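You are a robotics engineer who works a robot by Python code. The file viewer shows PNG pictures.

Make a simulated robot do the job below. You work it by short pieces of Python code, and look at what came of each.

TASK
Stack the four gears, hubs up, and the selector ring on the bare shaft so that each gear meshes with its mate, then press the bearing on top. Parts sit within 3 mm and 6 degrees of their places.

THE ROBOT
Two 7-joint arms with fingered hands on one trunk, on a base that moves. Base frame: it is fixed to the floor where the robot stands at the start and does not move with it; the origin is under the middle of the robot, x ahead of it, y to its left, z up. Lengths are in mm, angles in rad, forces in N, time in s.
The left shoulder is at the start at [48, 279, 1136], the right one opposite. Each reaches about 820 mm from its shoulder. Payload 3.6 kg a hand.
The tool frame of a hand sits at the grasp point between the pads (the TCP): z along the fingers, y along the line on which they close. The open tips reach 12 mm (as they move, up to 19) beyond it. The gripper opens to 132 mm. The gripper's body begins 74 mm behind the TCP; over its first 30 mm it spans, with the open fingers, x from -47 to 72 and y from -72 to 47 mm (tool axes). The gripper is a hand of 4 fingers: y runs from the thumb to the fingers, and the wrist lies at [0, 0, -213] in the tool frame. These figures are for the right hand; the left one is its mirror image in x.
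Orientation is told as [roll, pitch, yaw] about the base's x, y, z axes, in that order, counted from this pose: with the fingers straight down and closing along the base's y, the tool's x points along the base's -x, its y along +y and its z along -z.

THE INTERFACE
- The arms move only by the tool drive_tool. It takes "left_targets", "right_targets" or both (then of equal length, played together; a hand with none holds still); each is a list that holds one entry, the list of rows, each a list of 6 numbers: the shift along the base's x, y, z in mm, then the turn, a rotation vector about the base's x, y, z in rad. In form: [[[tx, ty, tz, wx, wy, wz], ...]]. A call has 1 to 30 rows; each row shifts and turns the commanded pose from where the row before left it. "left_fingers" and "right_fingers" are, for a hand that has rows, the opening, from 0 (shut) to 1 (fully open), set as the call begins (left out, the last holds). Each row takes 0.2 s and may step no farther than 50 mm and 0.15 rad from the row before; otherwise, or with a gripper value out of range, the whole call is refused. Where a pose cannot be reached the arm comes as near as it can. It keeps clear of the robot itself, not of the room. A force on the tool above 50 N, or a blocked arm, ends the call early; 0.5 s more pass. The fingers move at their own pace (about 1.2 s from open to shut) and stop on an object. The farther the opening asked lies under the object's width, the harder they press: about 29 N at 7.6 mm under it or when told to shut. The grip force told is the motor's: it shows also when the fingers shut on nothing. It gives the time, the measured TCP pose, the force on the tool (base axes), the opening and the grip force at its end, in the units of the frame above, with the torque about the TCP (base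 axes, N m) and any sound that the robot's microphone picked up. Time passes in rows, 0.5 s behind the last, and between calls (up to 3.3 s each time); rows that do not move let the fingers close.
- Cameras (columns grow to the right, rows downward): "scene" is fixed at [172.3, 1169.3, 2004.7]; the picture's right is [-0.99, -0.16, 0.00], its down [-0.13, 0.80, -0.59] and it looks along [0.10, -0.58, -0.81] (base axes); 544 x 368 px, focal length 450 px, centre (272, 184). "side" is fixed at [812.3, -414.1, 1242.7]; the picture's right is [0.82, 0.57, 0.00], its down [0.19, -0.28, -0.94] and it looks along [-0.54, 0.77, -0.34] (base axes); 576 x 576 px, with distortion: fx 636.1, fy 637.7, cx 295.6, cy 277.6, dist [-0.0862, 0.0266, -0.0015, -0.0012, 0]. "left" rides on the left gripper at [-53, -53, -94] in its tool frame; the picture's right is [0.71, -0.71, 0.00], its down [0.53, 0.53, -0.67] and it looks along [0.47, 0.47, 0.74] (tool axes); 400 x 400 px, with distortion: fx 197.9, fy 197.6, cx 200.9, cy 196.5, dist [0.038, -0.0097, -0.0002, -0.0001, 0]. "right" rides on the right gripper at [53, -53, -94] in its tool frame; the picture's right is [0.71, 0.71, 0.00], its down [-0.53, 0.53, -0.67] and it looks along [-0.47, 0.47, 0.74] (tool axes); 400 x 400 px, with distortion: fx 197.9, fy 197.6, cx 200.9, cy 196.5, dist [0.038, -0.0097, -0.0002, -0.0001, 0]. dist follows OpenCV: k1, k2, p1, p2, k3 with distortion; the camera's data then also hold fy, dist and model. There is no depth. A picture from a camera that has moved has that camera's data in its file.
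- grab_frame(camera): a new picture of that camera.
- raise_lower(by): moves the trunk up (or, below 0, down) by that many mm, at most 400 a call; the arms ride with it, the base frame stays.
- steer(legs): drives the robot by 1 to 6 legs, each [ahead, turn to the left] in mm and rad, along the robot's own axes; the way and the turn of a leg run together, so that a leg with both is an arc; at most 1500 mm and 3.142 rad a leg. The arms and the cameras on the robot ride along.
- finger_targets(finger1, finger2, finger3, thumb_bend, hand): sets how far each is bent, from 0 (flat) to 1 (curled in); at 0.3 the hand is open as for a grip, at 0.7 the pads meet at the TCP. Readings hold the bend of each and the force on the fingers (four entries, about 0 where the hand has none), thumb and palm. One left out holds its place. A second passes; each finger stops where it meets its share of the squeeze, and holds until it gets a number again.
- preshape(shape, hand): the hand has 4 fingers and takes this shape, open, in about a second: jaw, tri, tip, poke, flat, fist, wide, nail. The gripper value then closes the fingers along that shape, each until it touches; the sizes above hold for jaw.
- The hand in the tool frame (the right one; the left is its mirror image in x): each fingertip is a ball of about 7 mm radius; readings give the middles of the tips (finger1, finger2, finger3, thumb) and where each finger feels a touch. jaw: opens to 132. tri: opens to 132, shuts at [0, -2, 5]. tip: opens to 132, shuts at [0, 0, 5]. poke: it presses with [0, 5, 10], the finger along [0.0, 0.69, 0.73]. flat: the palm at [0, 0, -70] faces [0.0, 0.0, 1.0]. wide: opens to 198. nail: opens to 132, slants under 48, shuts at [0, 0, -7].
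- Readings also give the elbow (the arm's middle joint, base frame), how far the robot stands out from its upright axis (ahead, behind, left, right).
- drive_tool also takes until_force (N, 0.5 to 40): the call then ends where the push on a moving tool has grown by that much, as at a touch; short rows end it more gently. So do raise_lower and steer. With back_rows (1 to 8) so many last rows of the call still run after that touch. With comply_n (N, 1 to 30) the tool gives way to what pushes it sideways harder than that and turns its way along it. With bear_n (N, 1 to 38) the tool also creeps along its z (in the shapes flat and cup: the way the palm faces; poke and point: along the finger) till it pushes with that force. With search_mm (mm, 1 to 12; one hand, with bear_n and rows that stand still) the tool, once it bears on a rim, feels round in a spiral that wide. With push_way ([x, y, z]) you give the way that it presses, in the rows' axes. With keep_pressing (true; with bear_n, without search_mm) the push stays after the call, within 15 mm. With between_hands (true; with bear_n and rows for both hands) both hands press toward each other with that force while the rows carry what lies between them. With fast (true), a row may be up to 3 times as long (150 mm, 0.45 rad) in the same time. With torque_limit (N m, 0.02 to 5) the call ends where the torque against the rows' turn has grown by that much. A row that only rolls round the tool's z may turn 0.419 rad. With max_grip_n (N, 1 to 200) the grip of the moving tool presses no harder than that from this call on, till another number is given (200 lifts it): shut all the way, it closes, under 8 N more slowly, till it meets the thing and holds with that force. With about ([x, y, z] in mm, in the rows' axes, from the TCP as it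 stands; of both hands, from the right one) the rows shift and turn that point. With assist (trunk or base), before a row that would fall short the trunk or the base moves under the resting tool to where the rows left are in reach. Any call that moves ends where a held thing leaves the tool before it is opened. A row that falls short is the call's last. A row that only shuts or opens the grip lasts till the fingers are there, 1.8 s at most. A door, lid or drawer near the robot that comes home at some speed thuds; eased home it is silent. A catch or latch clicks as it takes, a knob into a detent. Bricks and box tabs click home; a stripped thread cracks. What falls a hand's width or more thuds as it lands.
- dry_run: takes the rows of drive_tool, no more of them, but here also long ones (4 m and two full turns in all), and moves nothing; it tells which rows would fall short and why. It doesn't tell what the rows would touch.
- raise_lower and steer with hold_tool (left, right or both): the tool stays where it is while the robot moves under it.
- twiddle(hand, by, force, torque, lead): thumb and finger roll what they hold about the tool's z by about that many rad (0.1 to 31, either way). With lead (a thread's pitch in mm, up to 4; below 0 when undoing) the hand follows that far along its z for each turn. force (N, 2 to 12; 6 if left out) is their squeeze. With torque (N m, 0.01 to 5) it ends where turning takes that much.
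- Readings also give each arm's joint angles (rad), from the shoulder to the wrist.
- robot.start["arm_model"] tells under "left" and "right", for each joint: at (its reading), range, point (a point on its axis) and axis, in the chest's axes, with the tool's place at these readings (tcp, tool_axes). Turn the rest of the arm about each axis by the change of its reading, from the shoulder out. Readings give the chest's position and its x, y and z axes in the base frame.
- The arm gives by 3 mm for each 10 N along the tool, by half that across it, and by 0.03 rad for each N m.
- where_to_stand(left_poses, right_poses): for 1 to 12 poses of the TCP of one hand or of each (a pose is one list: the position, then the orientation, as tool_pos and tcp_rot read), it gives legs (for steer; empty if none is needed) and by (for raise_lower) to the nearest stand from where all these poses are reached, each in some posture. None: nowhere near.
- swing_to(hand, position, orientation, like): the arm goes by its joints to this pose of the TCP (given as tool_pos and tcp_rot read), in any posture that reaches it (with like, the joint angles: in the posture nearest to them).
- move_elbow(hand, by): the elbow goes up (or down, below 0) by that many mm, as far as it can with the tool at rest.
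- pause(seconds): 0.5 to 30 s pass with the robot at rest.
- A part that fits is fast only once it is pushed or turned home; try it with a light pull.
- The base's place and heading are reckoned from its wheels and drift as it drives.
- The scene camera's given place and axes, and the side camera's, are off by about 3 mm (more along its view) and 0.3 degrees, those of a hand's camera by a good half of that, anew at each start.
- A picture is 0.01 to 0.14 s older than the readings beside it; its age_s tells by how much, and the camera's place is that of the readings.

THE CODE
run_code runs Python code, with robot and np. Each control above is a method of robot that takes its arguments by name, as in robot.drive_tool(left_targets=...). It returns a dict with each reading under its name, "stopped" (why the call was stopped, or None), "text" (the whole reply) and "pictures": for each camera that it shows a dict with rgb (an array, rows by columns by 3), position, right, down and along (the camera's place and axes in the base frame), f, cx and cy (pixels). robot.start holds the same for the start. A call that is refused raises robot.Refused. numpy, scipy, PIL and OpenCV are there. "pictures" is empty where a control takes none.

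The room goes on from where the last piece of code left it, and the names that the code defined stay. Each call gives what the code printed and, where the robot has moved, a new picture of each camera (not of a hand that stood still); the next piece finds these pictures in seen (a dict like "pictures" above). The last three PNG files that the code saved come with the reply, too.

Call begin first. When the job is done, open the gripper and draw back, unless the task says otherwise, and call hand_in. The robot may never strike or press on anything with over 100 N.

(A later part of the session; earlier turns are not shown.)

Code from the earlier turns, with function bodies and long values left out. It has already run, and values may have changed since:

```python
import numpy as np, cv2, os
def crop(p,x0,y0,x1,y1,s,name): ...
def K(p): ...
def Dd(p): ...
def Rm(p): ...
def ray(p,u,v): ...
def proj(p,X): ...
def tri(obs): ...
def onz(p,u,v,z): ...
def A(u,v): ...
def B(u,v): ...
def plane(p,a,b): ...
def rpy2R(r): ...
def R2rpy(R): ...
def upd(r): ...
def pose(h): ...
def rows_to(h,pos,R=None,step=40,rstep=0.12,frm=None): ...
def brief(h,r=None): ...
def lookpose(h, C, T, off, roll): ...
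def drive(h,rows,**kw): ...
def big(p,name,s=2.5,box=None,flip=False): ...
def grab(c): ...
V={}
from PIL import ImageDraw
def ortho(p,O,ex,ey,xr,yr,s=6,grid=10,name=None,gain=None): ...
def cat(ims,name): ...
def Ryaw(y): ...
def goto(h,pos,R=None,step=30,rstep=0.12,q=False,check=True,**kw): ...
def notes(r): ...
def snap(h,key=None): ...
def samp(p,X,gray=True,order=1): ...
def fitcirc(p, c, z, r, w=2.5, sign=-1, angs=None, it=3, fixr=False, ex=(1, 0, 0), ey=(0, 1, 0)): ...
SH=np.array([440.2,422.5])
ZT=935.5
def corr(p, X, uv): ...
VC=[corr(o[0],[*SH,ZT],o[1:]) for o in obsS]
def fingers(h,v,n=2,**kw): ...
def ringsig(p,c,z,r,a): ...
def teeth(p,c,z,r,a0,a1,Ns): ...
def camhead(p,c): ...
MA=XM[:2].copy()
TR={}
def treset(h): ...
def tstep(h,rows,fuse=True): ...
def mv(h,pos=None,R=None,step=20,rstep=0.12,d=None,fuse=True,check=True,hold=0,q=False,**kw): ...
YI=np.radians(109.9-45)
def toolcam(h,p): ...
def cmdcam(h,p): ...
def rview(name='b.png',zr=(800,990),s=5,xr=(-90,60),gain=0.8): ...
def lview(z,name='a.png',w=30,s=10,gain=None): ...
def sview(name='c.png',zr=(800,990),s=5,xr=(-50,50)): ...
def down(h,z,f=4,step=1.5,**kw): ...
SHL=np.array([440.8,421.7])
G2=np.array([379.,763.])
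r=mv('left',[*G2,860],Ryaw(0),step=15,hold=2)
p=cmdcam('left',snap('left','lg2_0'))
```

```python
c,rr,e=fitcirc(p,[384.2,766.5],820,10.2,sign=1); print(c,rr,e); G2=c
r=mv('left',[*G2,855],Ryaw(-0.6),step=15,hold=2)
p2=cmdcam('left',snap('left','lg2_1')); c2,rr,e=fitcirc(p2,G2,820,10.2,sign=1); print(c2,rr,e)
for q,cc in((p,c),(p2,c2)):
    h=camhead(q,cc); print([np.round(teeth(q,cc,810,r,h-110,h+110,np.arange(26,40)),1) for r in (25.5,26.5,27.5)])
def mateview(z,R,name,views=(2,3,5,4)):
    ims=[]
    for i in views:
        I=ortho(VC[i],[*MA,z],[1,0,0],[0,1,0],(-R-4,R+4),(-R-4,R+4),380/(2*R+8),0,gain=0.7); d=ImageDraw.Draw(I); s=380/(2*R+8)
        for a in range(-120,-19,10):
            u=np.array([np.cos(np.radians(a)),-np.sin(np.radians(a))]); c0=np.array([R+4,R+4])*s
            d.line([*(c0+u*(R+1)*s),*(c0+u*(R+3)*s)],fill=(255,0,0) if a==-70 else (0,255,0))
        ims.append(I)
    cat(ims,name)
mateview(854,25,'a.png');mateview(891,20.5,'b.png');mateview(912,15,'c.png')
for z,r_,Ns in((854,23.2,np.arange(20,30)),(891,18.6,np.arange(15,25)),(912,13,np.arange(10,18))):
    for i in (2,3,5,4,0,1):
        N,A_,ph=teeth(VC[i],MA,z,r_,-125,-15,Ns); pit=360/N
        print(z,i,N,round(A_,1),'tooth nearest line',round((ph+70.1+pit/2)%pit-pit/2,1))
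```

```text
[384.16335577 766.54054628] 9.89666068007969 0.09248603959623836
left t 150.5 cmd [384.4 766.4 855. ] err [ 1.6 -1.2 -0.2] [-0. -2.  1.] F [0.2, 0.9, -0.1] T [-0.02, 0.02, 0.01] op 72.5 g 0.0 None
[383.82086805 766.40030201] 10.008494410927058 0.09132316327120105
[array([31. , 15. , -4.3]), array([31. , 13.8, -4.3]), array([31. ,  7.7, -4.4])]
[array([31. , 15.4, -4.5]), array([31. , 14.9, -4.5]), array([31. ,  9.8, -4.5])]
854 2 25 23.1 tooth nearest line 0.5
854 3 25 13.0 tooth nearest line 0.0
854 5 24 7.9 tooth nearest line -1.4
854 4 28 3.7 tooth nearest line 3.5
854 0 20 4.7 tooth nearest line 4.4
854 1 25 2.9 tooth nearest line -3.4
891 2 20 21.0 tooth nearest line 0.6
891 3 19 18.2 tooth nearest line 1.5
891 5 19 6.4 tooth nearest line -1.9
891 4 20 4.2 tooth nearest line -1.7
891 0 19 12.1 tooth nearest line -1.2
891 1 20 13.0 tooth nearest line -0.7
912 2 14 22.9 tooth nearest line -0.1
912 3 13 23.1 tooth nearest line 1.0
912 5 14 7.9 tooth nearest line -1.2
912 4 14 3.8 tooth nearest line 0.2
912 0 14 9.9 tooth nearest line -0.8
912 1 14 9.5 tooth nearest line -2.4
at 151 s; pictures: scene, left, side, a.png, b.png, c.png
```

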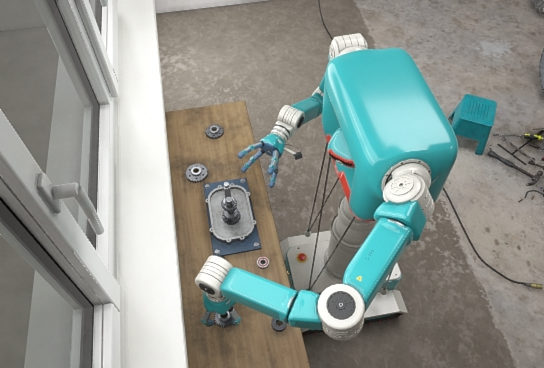

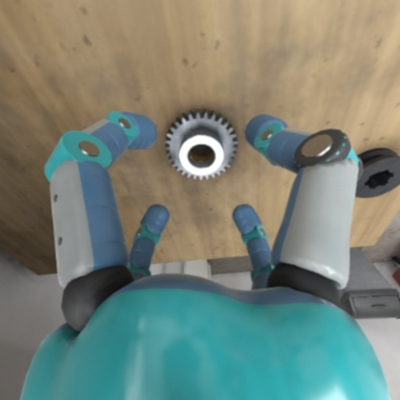

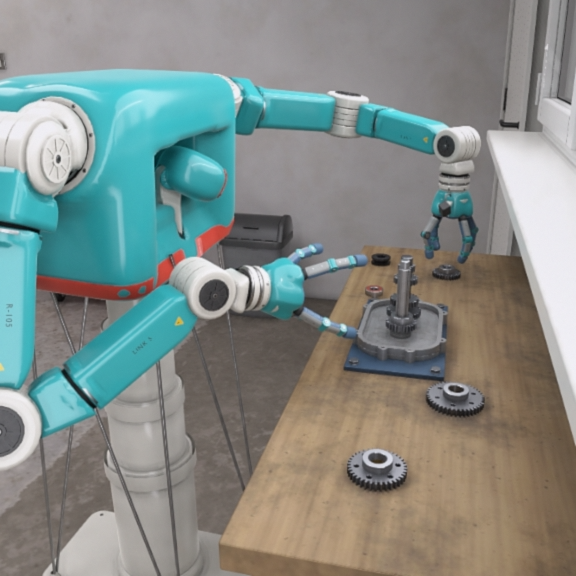

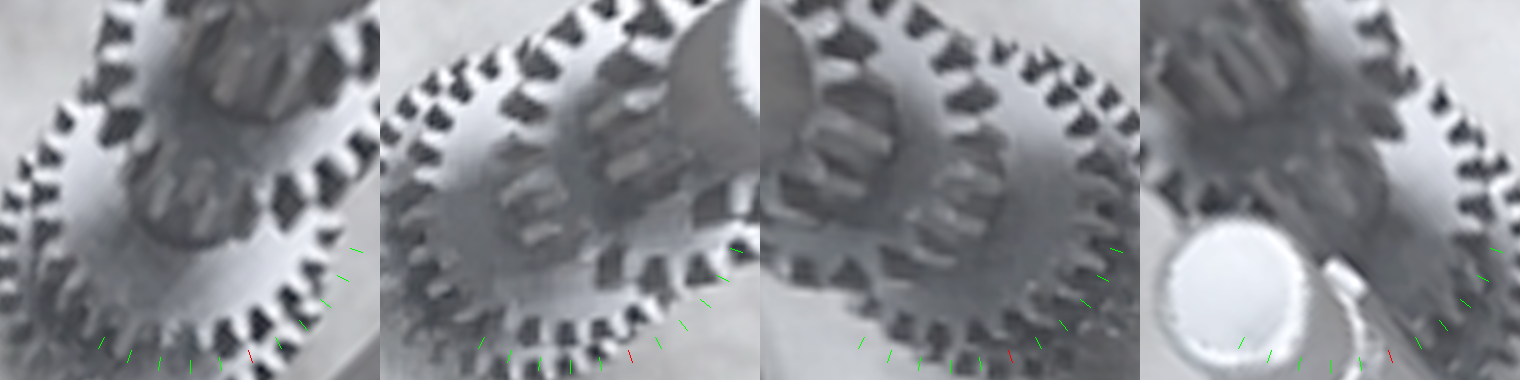

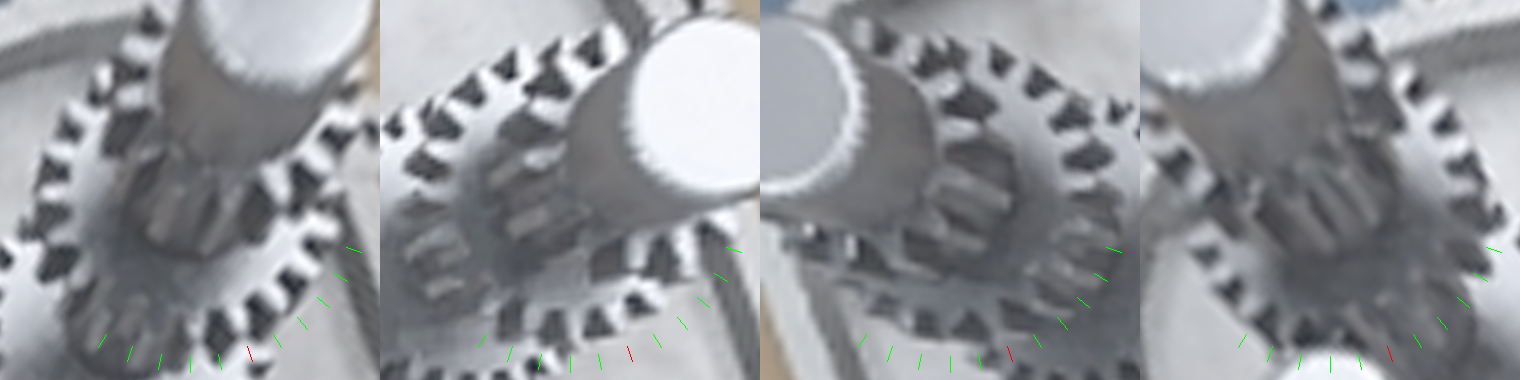

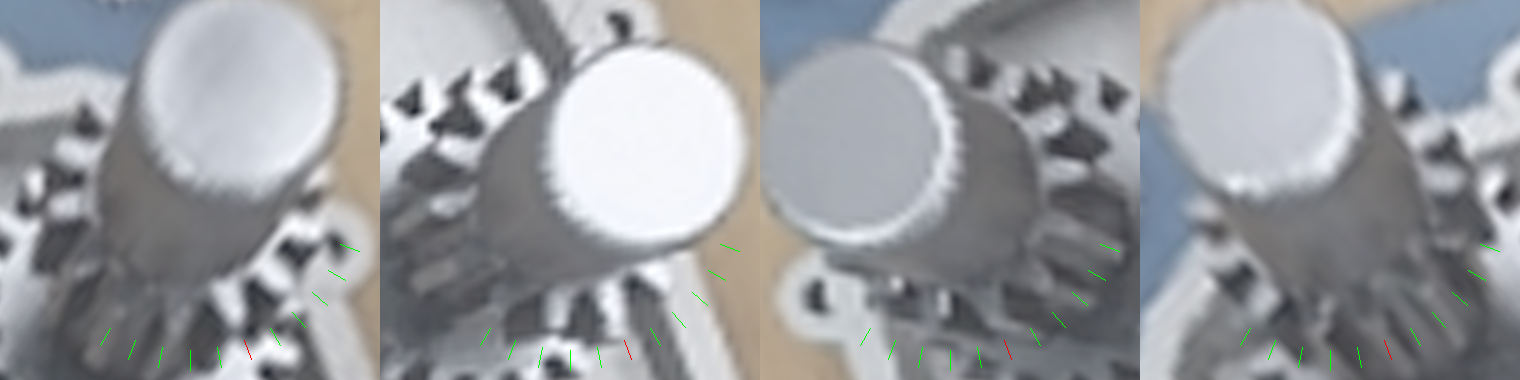

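```python
G2=(c+c2)/2
Y0=YI-np.radians(4.4+6*360/31)
r=mv('left',[*G2,835],Ryaw(Y0),step=10,hold=1)
r=fingers('left',0.42,2)
r=down('left',823.0,f=4,step=2,hold=2); print(r['left_tool_pos'])
r=fingers('left',0.0,7,max_grip_n=16); brief('left'); print(r['left_fingertips'],r['left_finger forces'],r.get('left_touch'))
r=mv('left',d=[0,0,30],step=6,hold=3); print(r['left_fingertips'],r['left_finger forces'],r.get('left_touch'))
p=cmdcam('left',snap('left')); tp=TR['left']['p']
c,rr,e=fitcirc(p,tp[:2],tp[2]-3.2,10.2,sign=1); print(c-tp[:2],rr,e)
OFFT=TR['left']['R'].T@np.r_[c-tp[:2],0]
print(teeth(p,c,tp[2]-13.2,27,camhead(p,c)-30,camhead(p,c)+30,np.array([31])))
ortho(p,tp-[0,0,3.2],[1,0,0],[0,1,0],(-40,40),(-40,40),8,10,'a.png')
```

```text
left t 151.7 cmd [384.1 766.4 835. ] err [ 0.6 -0.3  0.2] [7. 3. 2.] F [0.7, -0.2, 0.0] T [0.01, 0.01, -0.04] op 72.5 g 0.1 None
left t 155.1 cmd [384.2 766.4 823. ] err [ 0.7 -0.6  0. ] [ 3.  4. -3.] F [0.3, 0.0, -0.3] T [0.02, -0.02, 0.01] op 54.8 g 0.1 None
[384.8, 765.8, 823.0]
left t 157.9 pos [383.5, 766.3, 822.0] rot [0.003, 0.005, -0.163] F [-0.3, 0.0, -0.1] T [-0.01, 0.0, -0.03] open 31.0 grip 15.8 stopped None
[[-21.1, -0.1, 3.6], [0.2, 20.9, 4.0], [19.4, 0.7, 4.5], [-0.5, -20.1, 3.7]] [13.0, 13.2, 13.4, 0.0, 14.4, 0.0] [[-17.4, 0.4, 4.4], [-0.4, 17.4, 3.9], [16.3, 0.0, 4.5], [-0.1, -15.6, 3.9]]
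left t 159.6 cmd [384.2 766.4 853.2] err [0.  0.  1.3] [ 3.  4. -3.] F [-0.4, -0.5, -1.1] T [-0.01, -0.01, -0.01] op 31.0 g 15.8 None
[[-21.1, -0.1, 3.6], [0.2, 20.9, 4.0], [19.4, 0.7, 4.5], [-0.5, -20.1, 3.7]] [13.2, 13.3, 13.3, 0.0, 14.4, 0.0] [[-16.8, 0.2, 3.9], [-0.3, 17.3, 3.9], [15.9, -0.4, 4.3], [0.2, -16.6, 4.5]]
[ 0.425477   -0.71985888] 10.302719180011406 0.11376277924168399
(np.int64(31), np.float64(2.4721475923885268), np.float64(-1.896649567002443))
at 160 s; pictures: scene, left, side, a.png
```

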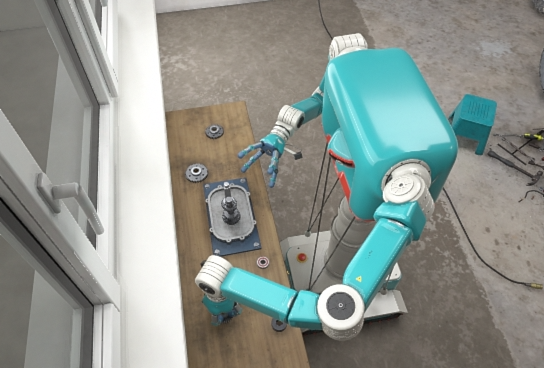

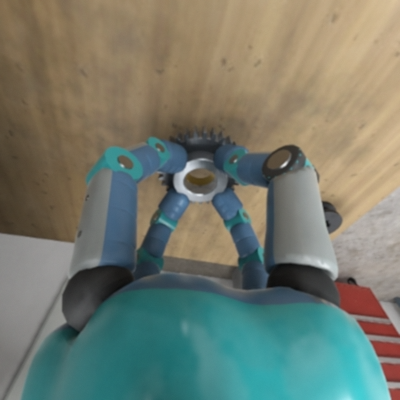

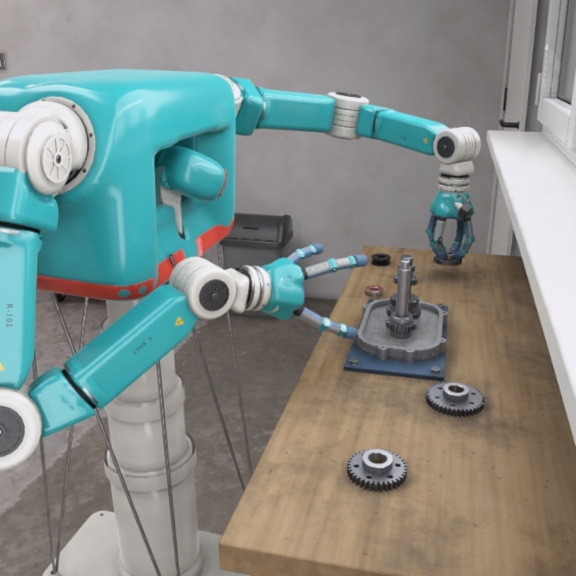

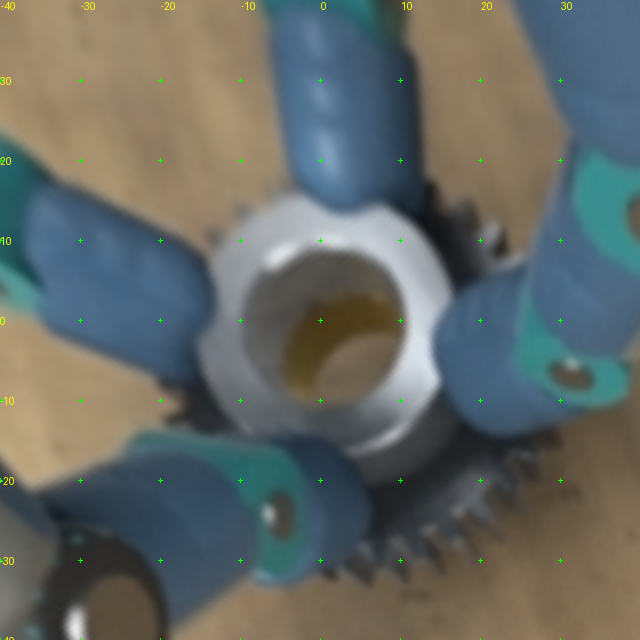

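```python
OFF=(Ryaw(YI)@OFFT)[:2]*0.4; print(OFF)
r=mv('left',[360,750,1000],None,step=20)
r=mv('left',[*(SHL-OFF),1000],None,step=20)
r=mv('left',[*(SHL-OFF),985],Ryaw(YI),step=20,rstep=0.12)
r=mv('left',[*(SHL-OFF),967],Ryaw(YI),step=8,hold=3)
I1=rview(None,zr=(880,990))
r=down('left',935,f=4.5,fuse=False,hold=2)
cat([I1,rview(None),],'b.png'); sview('c.png')
```

```text
[0.32354666 0.08481462]
left t 161.7 cmd [360.1 749.9 999.7] err [ 1.  -1.1 -2. ] [ 2.  3. -2.] F [0.0, -0.4, -2.4] T [-0.01, -0.02, -0.01] op 31.0 g 15.4 None
left t 165.6 cmd [440.2 421.4 999.8] err [-2.5 -2.  -1.9] [-2. -4.  3.] F [-0.2, -0.2, -1.2] T [-0.03, 0.02, -0.01] op 31.0 g 15.9 None
left t 168.3 cmd [440.4 421.7 985.2] err [-0.5  0.7  2. ] [-2. -2.  4.] F [0.3, -0.4, -1.9] T [0.02, 0.02, 0.02] op 31.0 g 15.7 None
left t 169.6 cmd [440.5 421.5 966.9] err [ 0.5 -0.9 -0.7] [-0.  1. -3.] F [0.0, 0.8, -1.9] T [-0.03, 0.0, -0.01] op 31.0 g 15.8 None
left t 174.9 cmd [440.5 421.5 935. ] err [ 0.5 -0.6 -1.3] [ 0.  1. -0.] F [0.1, -0.2, -2.5] T [-0.02, -0.03, 0.01] op 30.0 g 16.2 None
at 175 s; pictures: scene, left, side, b.png, c.png
```

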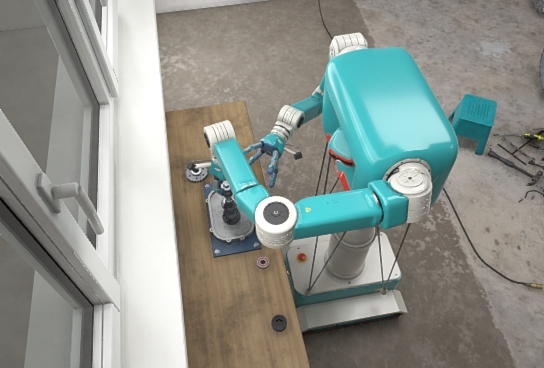

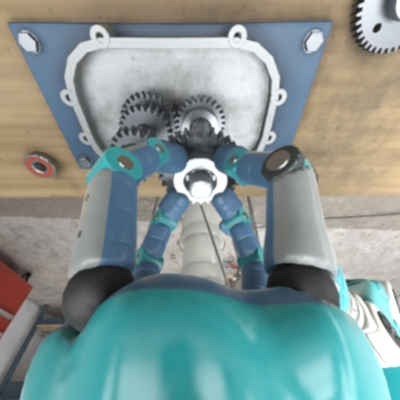

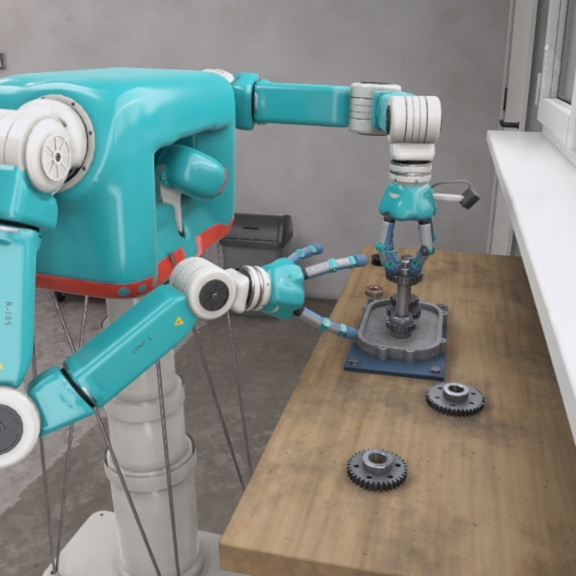

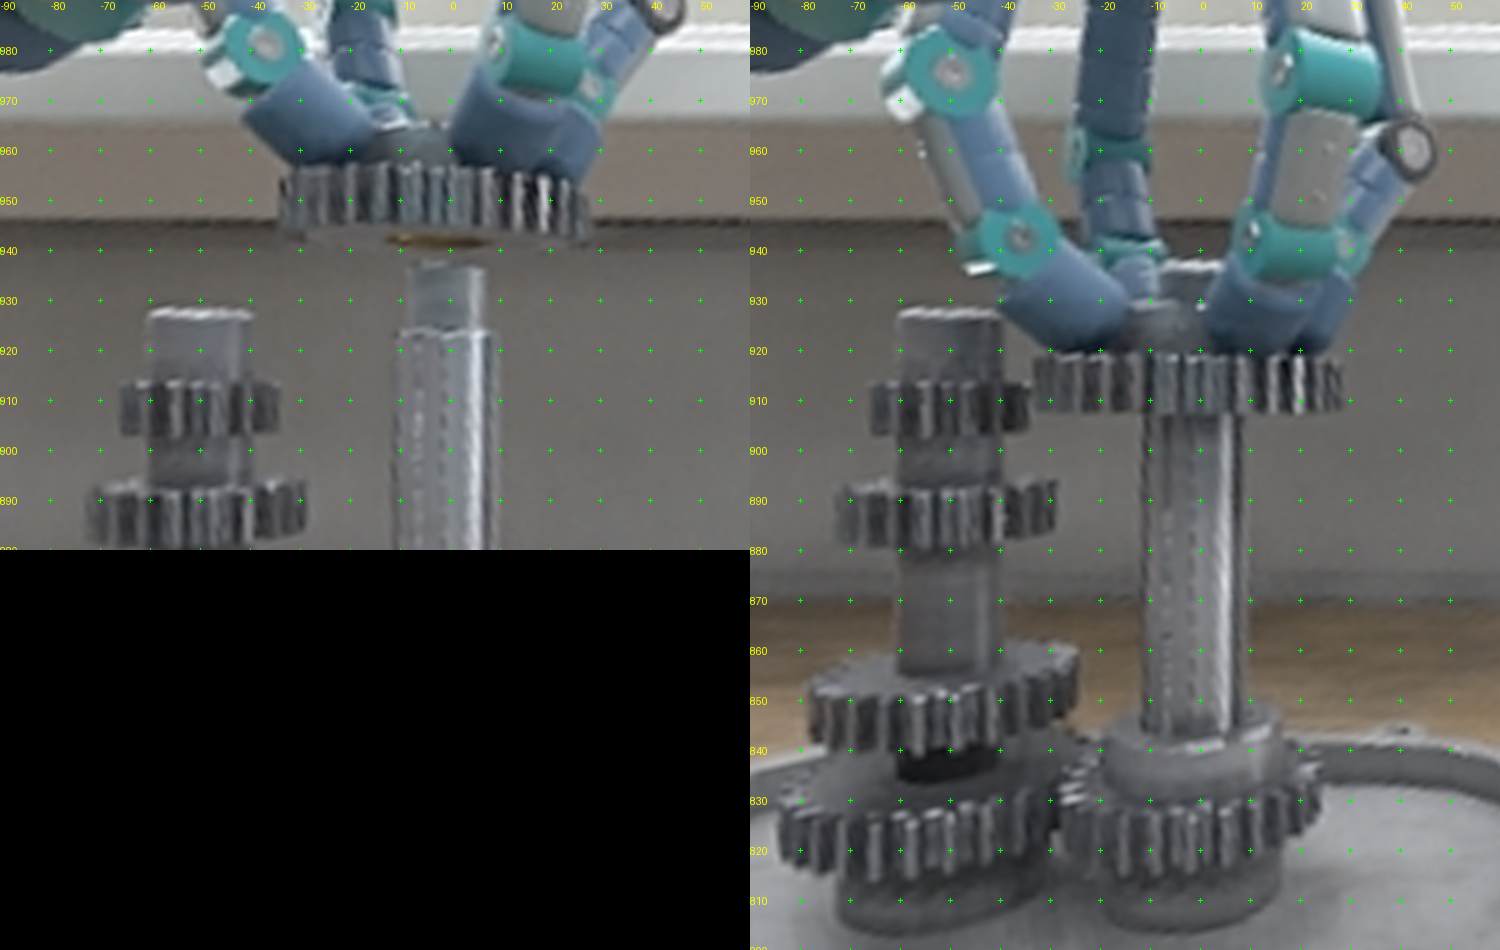

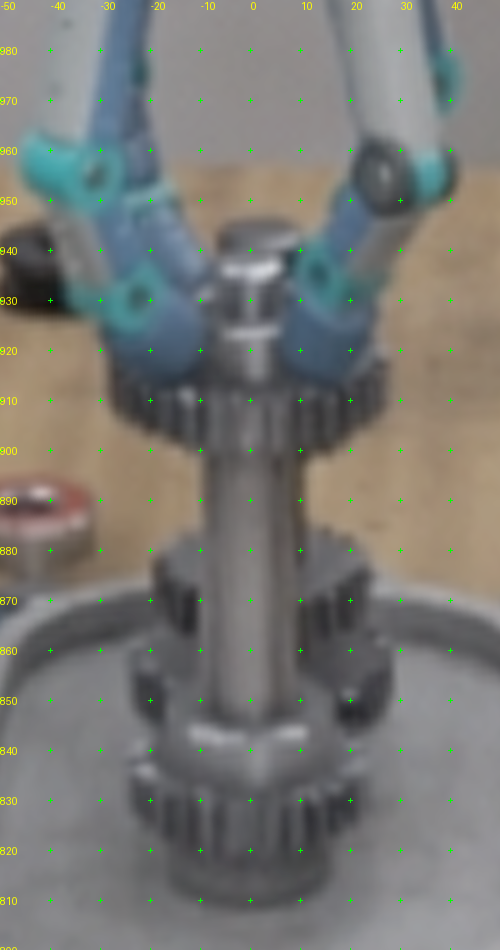

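```python
r=down('left',890,f=4.5,step=2,fuse=False,hold=2)
if not r['stopped']:
    r=down('left',868.5,f=4,step=0.8,fuse=False,hold=2)
print(r['left_tool_pos'],r['left_finger forces'])
cat([rview(None),sview(None)],'b.png')
```

```text
left t 180.4 cmd [440.5 421.5 890. ] err [-0.8 -0.4 -1.8] [ 0.  1. -0.] F [0.9, -0.5, -2.0] T [0.02, 0.02, 0.01] op 29.9 g 15.9 None
left t 185.6 cmd [440.5 421.2 872.6] err [0. 0. 0.] [0. 0. 0.] F [-0.8, 0.6, 0.9] T [0.0, 0.02, 0.0] op 29.7 g 15.6 stopped in row 23 (left hand): the force on the tool changed by as much as was asked; the commanded pose now lies on the row's line, as far along as the tool got
  >> stopped in row 23 (left hand): the force on the tool changed by as much as was asked; the commanded pose now lies on the row's line, as far along as the tool got
[440.5, 421.2, 872.6] [14.4, 14.0, 15.2, 0.0, 14.4, 0.0]
at 186 s; pictures: scene, left, side, b.png
```

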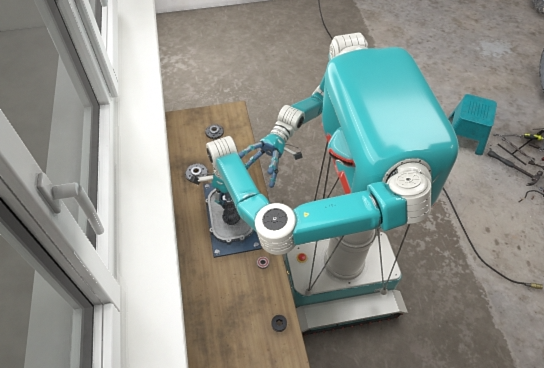

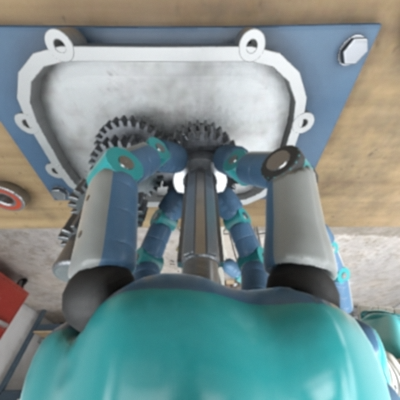

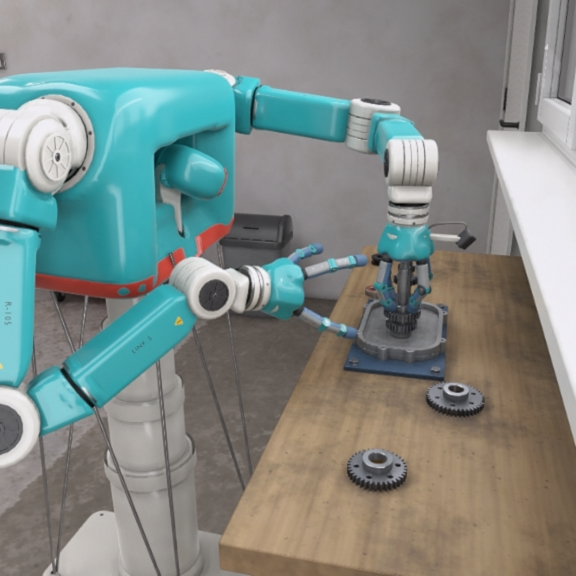

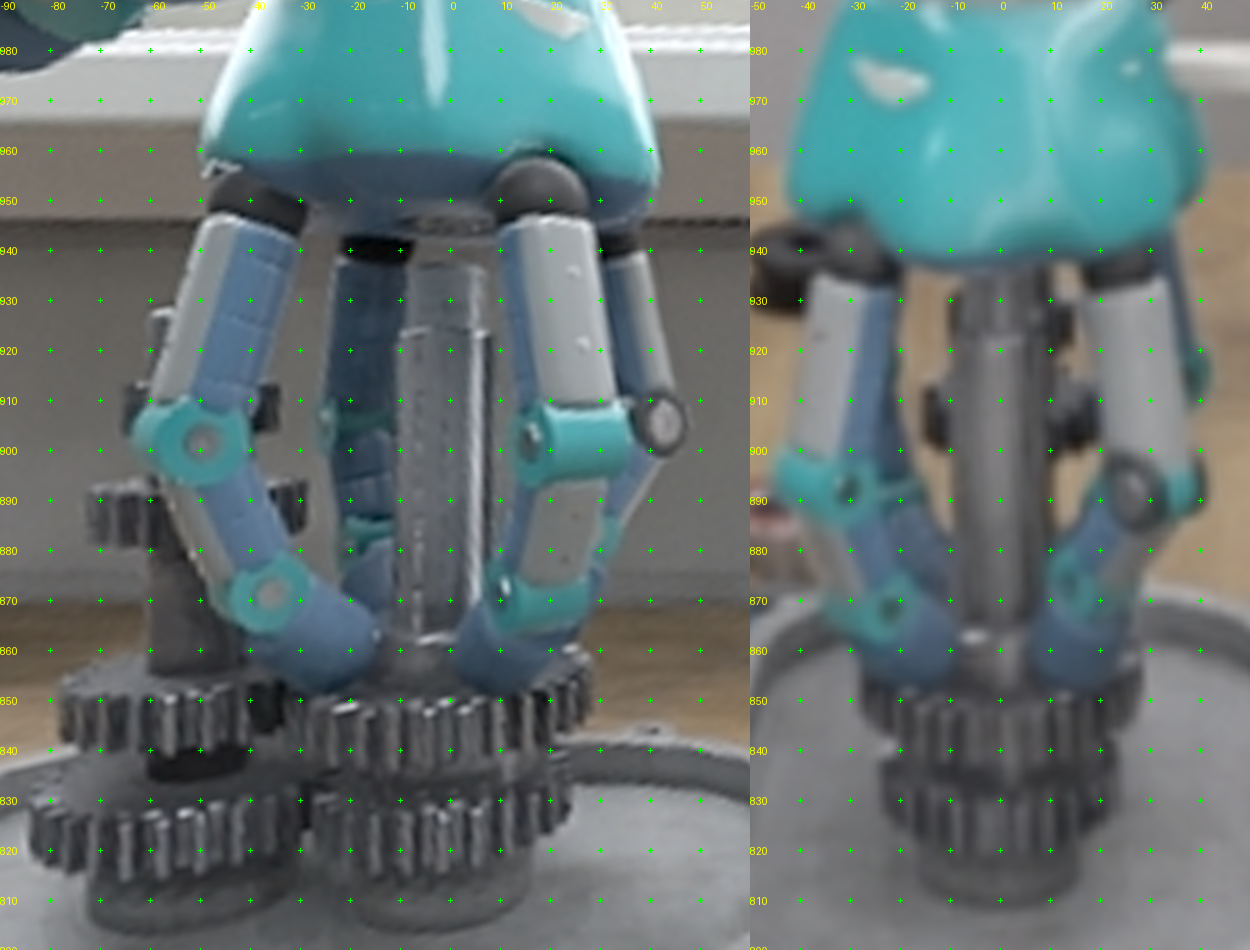

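```python
r=fingers('left',0.32,4); brief('left')
r=mv('left',[440.5,421.5,955],None,step=8,hold=2)
r=fingers('left',0.55,3)
p=cmdcam('left',snap('left','l_after2'))
c,rr,e=fitcirc(p,SHL,937.2,6.6); print(c,rr,e)
ortho(p,[*c,923.7],[1,0,0],[0,1,0],(-16,16),(-16,16),14,5,'a.png')
cat([rview(None),sview(None)],'b.png')
r=mv('left',[440.6,421.5,1000],None,step=15)
RG=np.array([236.5,759.])
r=mv('left',[*RG,1000],Ryaw(YI),step=25)
ims=[]
for i,yw in enumerate((YI,0,-1.2)):
    r=mv('left',[*RG,845],Ryaw(yw),step=15,hold=2)
    p=cmdcam('left',snap('left','lrg_%d'%i))
    ims.append(ortho(p,[*RG,816],[1,0,0],[0,1,0],(-28,28),(-28,28),9,10,gain=0.6))
cat(ims,'c.png')
```

```text
left t 187.3 pos [440.6, 421.2, 872.6] rot [0.001, 0.0, 1.132] F [-0.4, 0.4, 0.1] T [-0.03, 0.0, -0.01] open 42.8 grip 0.1 stopped None
left t 190.0 cmd [440.5 421.7 954.9] err [-0.3  1.3 -1.2] [ 0.  1. -0.] F [1.0, 0.0, 0.2] T [-0.01, 0.02, 0.01] op 42.7 g 0.0 None
[439.50537139 421.05225831] 6.7648188700450325 0.22218553010952302
left t 192.4 cmd [ 440.5  421.4 1000.1] err [-0.7 -0.4  0.6] [ 0.  1. -0.] F [-0.2, 0.3, 0.1] T [-0.03, -0.02, -0.04] op 72.0 g 0.1 None
left t 196.0 cmd [ 236.3  758.9 1000.2] err [-1.8 -1.   1.4] [-3. -1.  0.] F [0.6, 0.1, 0.8] T [0.02, 0.01, -0.05] op 72.0 g 0.2 None
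left t 198.8 cmd [236.4 759.  844.8] err [-0.7  0.1 -1.3] [-1. -2.  0.] F [0.2, -0.3, -0.2] T [0.02, 0.0, 0.04] op 72.0 g 0.0 None
left t 201.3 cmd [236.2 759.  845.1] err [-2.5  0.1  0.9] [-2. -0. -0.] F [-0.4, -0.6, 0.9] T [-0.03, 0.0, 0.04] op 72.0 g 0.1 None
left t 204.0 cmd [236.1 759.  845. ] err [-2.9 -0.2 -0.2] [-6. -4. -2.] F [0.7, -0.3, 0.0] T [0.04, 0.01, -0.03] op 72.0 g 0.0 None
at 204 s; pictures: scene, left, side, a.png, b.png, c.png
```

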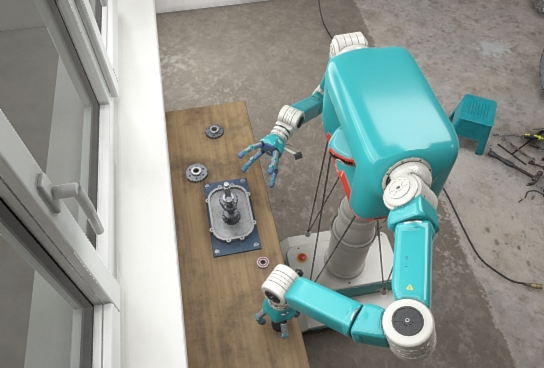

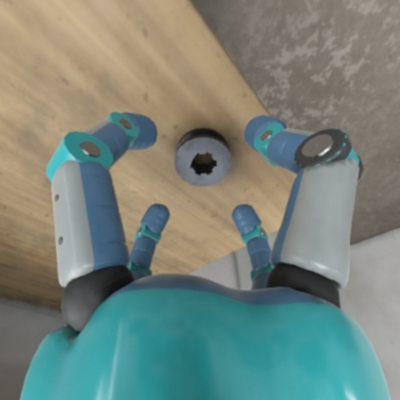

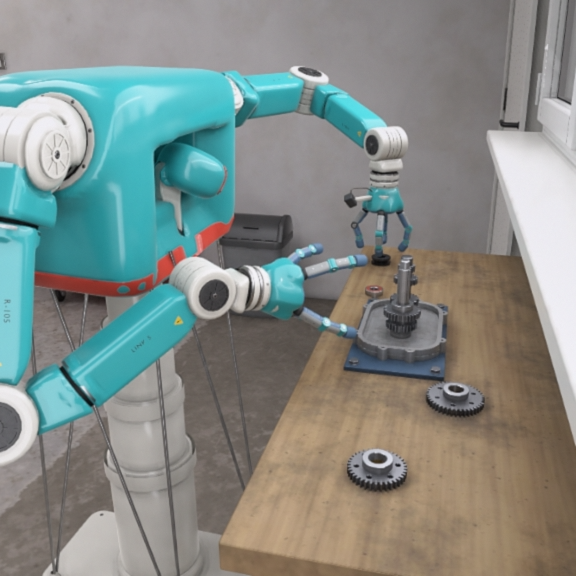

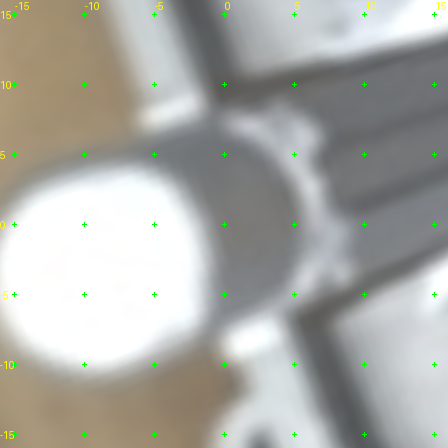

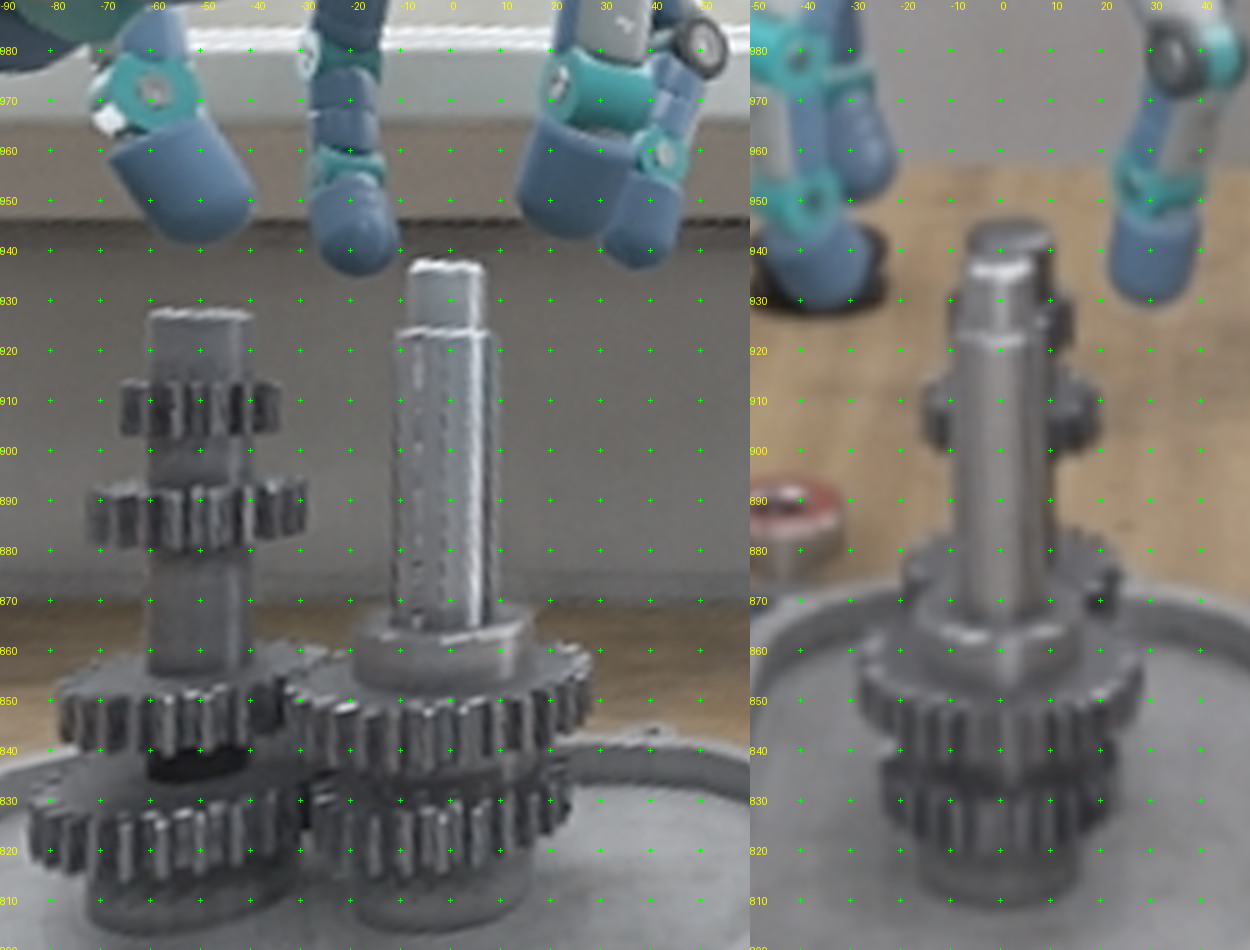

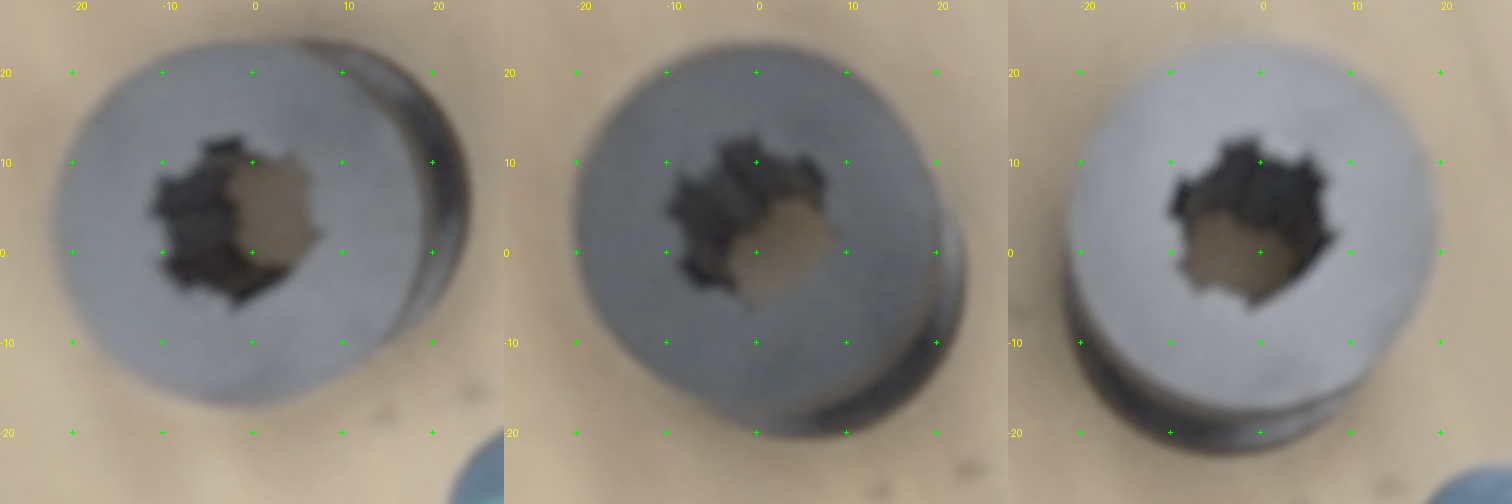

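```python
RG=np.array([235.6,762.2])
r=mv('left',[*RG,845],Ryaw(0.8),rstep=0.15)
ims=[]
for i,yw in enumerate((2.3,3.0)):
    r=mv('left',[*RG,828],Ryaw(yw),step=10,rstep=0.15,hold=2)
    p=cmdcam('left',snap('left','lrg_%d'%(i+3)))
    I=ortho(p,[*RG,816],[1,0,0],[0,1,0],(-15,15),(-15,15),20,5,gain=0.5); ims.append(I)
cat(ims,'c.png')
ims=[ortho(p,[*SH,ZT-13.5],[1,0,0],[0,1,0],(-13,13),(-13,13),18,5,gain=1.3) for p in (VC[1],VC[3],VC[5])];cat(ims,'a.png')
```

```text
left t 207.2 cmd [235.5 762.1 845.1] err [-0.8 -0.7  0.7] [4. 4. 3.] F [-0.6, 0.4, -0.2] T [-0.03, -0.01, -0.03] op 72.0 g 0.1 None
left t 209.8 cmd [235.6 762.2 827.9] err [-0.4  0.1 -0.8] [5. 7. 2.] F [0.4, -0.1, 0.3] T [0.0, 0.0, 0.0] op 72.0 g 0.0 None
left t 211.5 cmd [235.6 762.2 827.9] err [ 0.  -0.2 -0.5] [0. 2. 2.] F [-0.4, -0.6, -0.6] T [0.01, 0.02, 0.05] op 72.0 g 0.1 None
at 212 s; pictures: scene, left, side, c.png, a.png
```

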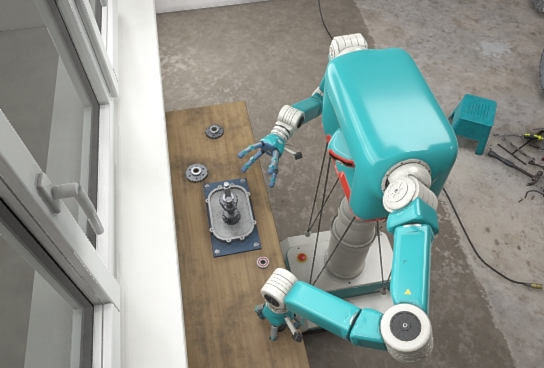

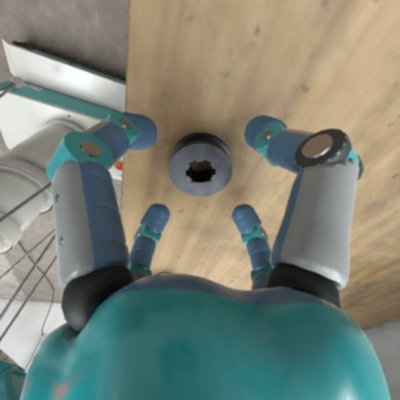

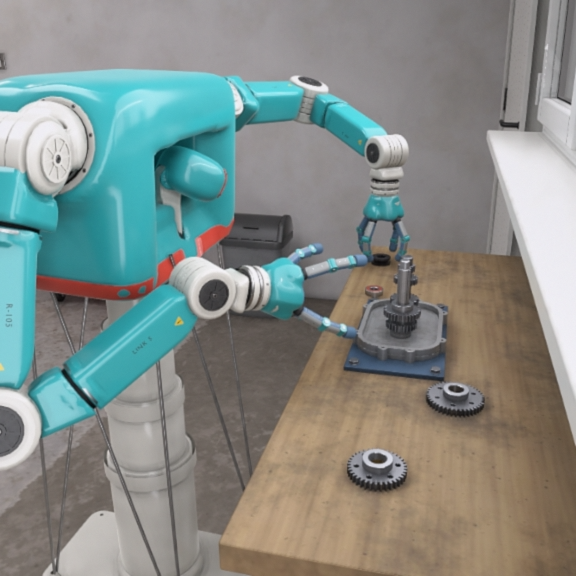

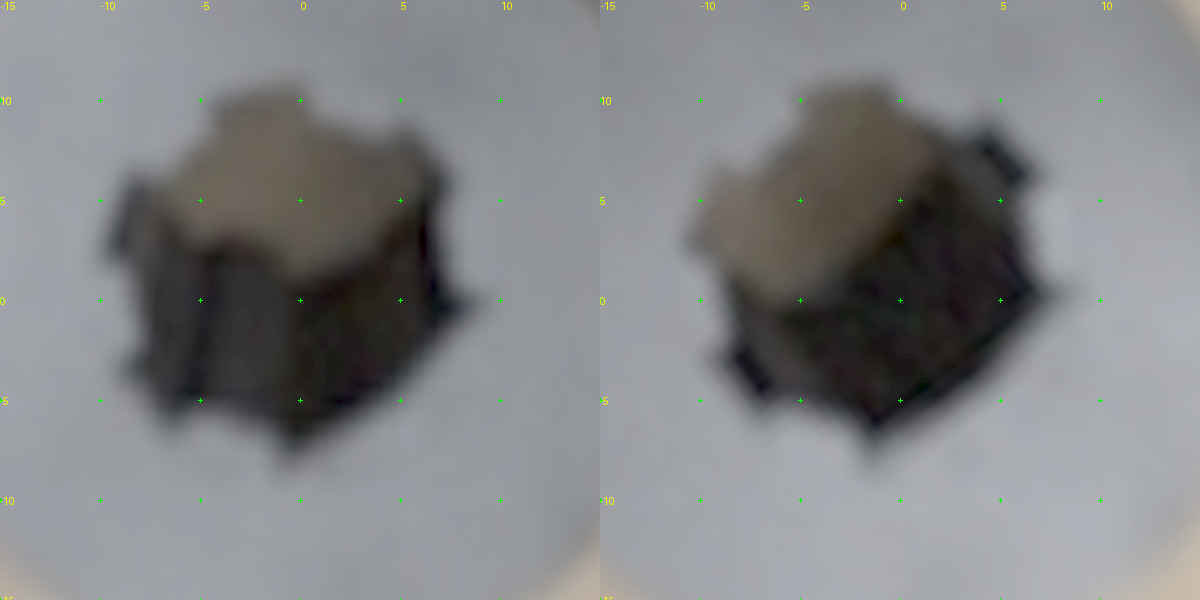

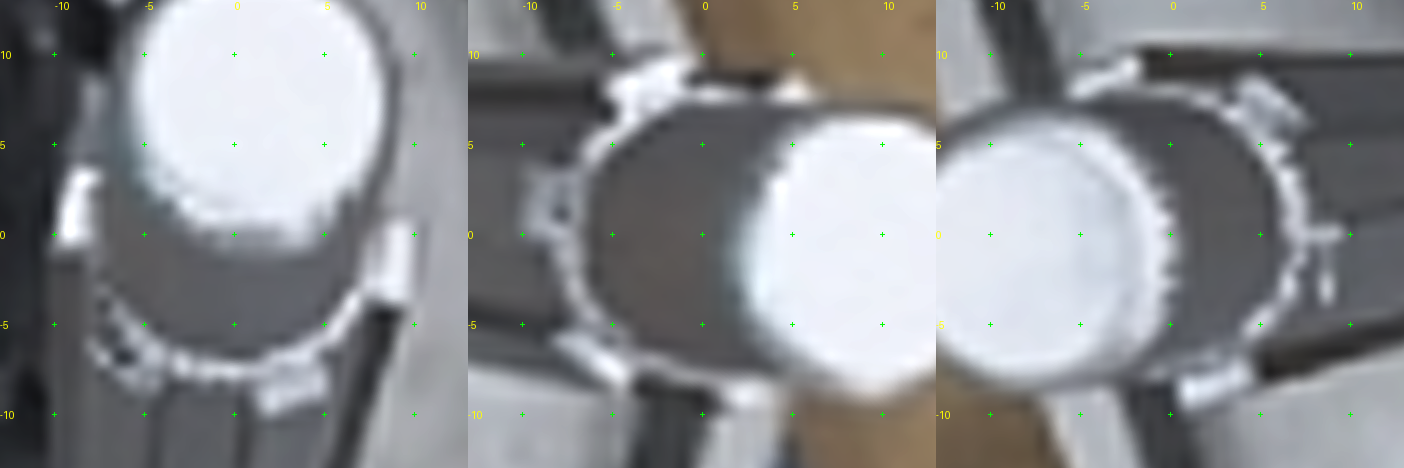

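```python
res=[]
for i in range(5):
    p=V['lrg_%d'%i]; h=camhead(p,RG)
    c,rr,e=fitcirc(p,RG,816,20.5,sign=0,angs=np.arange(h+70,h+290,5),w=3)
    a=np.radians(np.arange(10,250,0.5)); s=np.mean([ringsig(p,c,816,r_,a) for r_ in(8.8,9.2,9.6)],0); ref=ringsig(p,c,816,12.5,a)
    s=np.clip((ref-s)/ref,0,0.25); s=s-s.mean(); F=np.sum(s*np.exp(6j*a))
    print(i,c.round(2),round(rr,2),round(e,2),round(np.degrees(np.angle(F))/6%60,1),round(abs(F),1)); res.append((p,*proj(p,[*c,816])[0]))
print(tri(res))
for i,p in enumerate(VC):
    h=camhead(p,SH); a=np.radians(np.arange(h-90,h+90,0.5))
    for z in (ZT-13.5,):
        s=np.mean([ringsig(p,SH,z,r_,a) for r_ in(8.6,9.0)],0); s-=s.mean(); F=np.sum(s*np.exp(6j*a)); print('shaft',i,round(np.degrees(np.angle(F))/6%60,1),round(abs(F)))
```

```text
0 [233.37 762.63] 20.43 0.02 39.7 27.6
1 [234.09 761.7 ] 20.42 0.01 40.4 31.4
2 [234.27 761.5 ] 20.32 0.11 40.6 32.3
3 [233.2  762.95] 20.48 0.08 40.9 28.0
4 [234.56 762.31] 20.49 0.09 40.9 34.4
(array([233.87480475, 762.23192945, 815.69313227]), [array([ 0.8, -0.6]), array([-0.3,  0.4]), array([0.9, 0.4]), array([1.1, 0.6]), array([-0.9, -0.7])])
shaft 0 50.8 10752
shaft 1 51.8 8528
shaft 2 49.9 11592
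shaft 3 50.2 12271
shaft 4 49.7 4620
shaft 5 50.8 8655
at 212 s; pictures: none, as the robot has not moved
```

```python
RG=np.array([233.9,762.2]); Y0=YI-np.radians(10.0)
r=mv('left',[*RG,828],Ryaw(Y0),rstep=0.15,hold=1)
r=down('left',814.3,f=4,step=1.5,hold=2); print(r['left_tool_pos'])
r=fingers('left',0.0,8,max_grip_n=14); brief('left'); print(r['left_fingertips'],r['left_finger forces'],r.get('left_touch'))
r=mv('left',d=[0,0,30],step=6,hold=3); print(r['left_fingertips'],r['left_finger forces'],r.get('left_touch'))
p=cmdcam('left',snap('left')); tp=TR['left']['p']
ortho(p,tp+[0,0,2],[1,0,0],[0,1,0],(-30,30),(-30,30),12,5,'a.png',0.6)
```

```text
left t 214.8 cmd [233.9 762.2 828.1] err [-0.4  0.3  1.2] [1. 0. 1.] F [0.2, -0.3, 0.4] T [-0.05, -0.01, 0.01] op 72.0 g 0.1 None
left t 217.4 cmd [234.  762.3 814.3] err [1.  0.7 0.2] [1. 0. 5.] F [0.7, -0.6, -0.2] T [0.0, 0.02, -0.04] op 72.0 g 0.0 None
[234.9, 762.9, 814.5]
left t 220.4 pos [234.9, 763.1, 814.4] rot [0.001, -0.001, 0.963] F [-0.5, -0.5, -0.5] T [0.0, -0.03, 0.01] open 36.8 grip 9.8 stopped None
[[-24.3, -0.2, 5.0], [-0.1, 22.9, 4.7], [23.1, 0.5, 5.7], [0.5, -25.9, 5.1]] [8.9, 9.4, 7.6, 0.0, 8.1, 0.1] [[-20.4, -0.3, 5.3], [0.3, 18.9, 4.9], [19.8, -0.2, 5.0], [-0.1, -21.4, 4.9]]
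left t 222.5 cmd [233.9 762.2 844.3] err [-1.  -0.7 -0.5] [1. 0. 4.] F [-0.4, 0.2, -1.5] T [-0.02, 0.0, 0.02] op 37.4 g 14.3 None
[[-24.3, -0.2, 5.0], [-0.1, 22.9, 4.7], [23.1, 0.5, 5.7], [0.3, -24.8, 5.1]] [12.1, 12.9, 11.6, 0.0, 12.5, 0.2] [[-20.3, 0.0, 5.6], [0.5, 18.8, 4.2], [20.6, 0.3, 4.8], [0.1, -20.7, 5.0]]
at 222 s; pictures: scene, left, side, a.png
```

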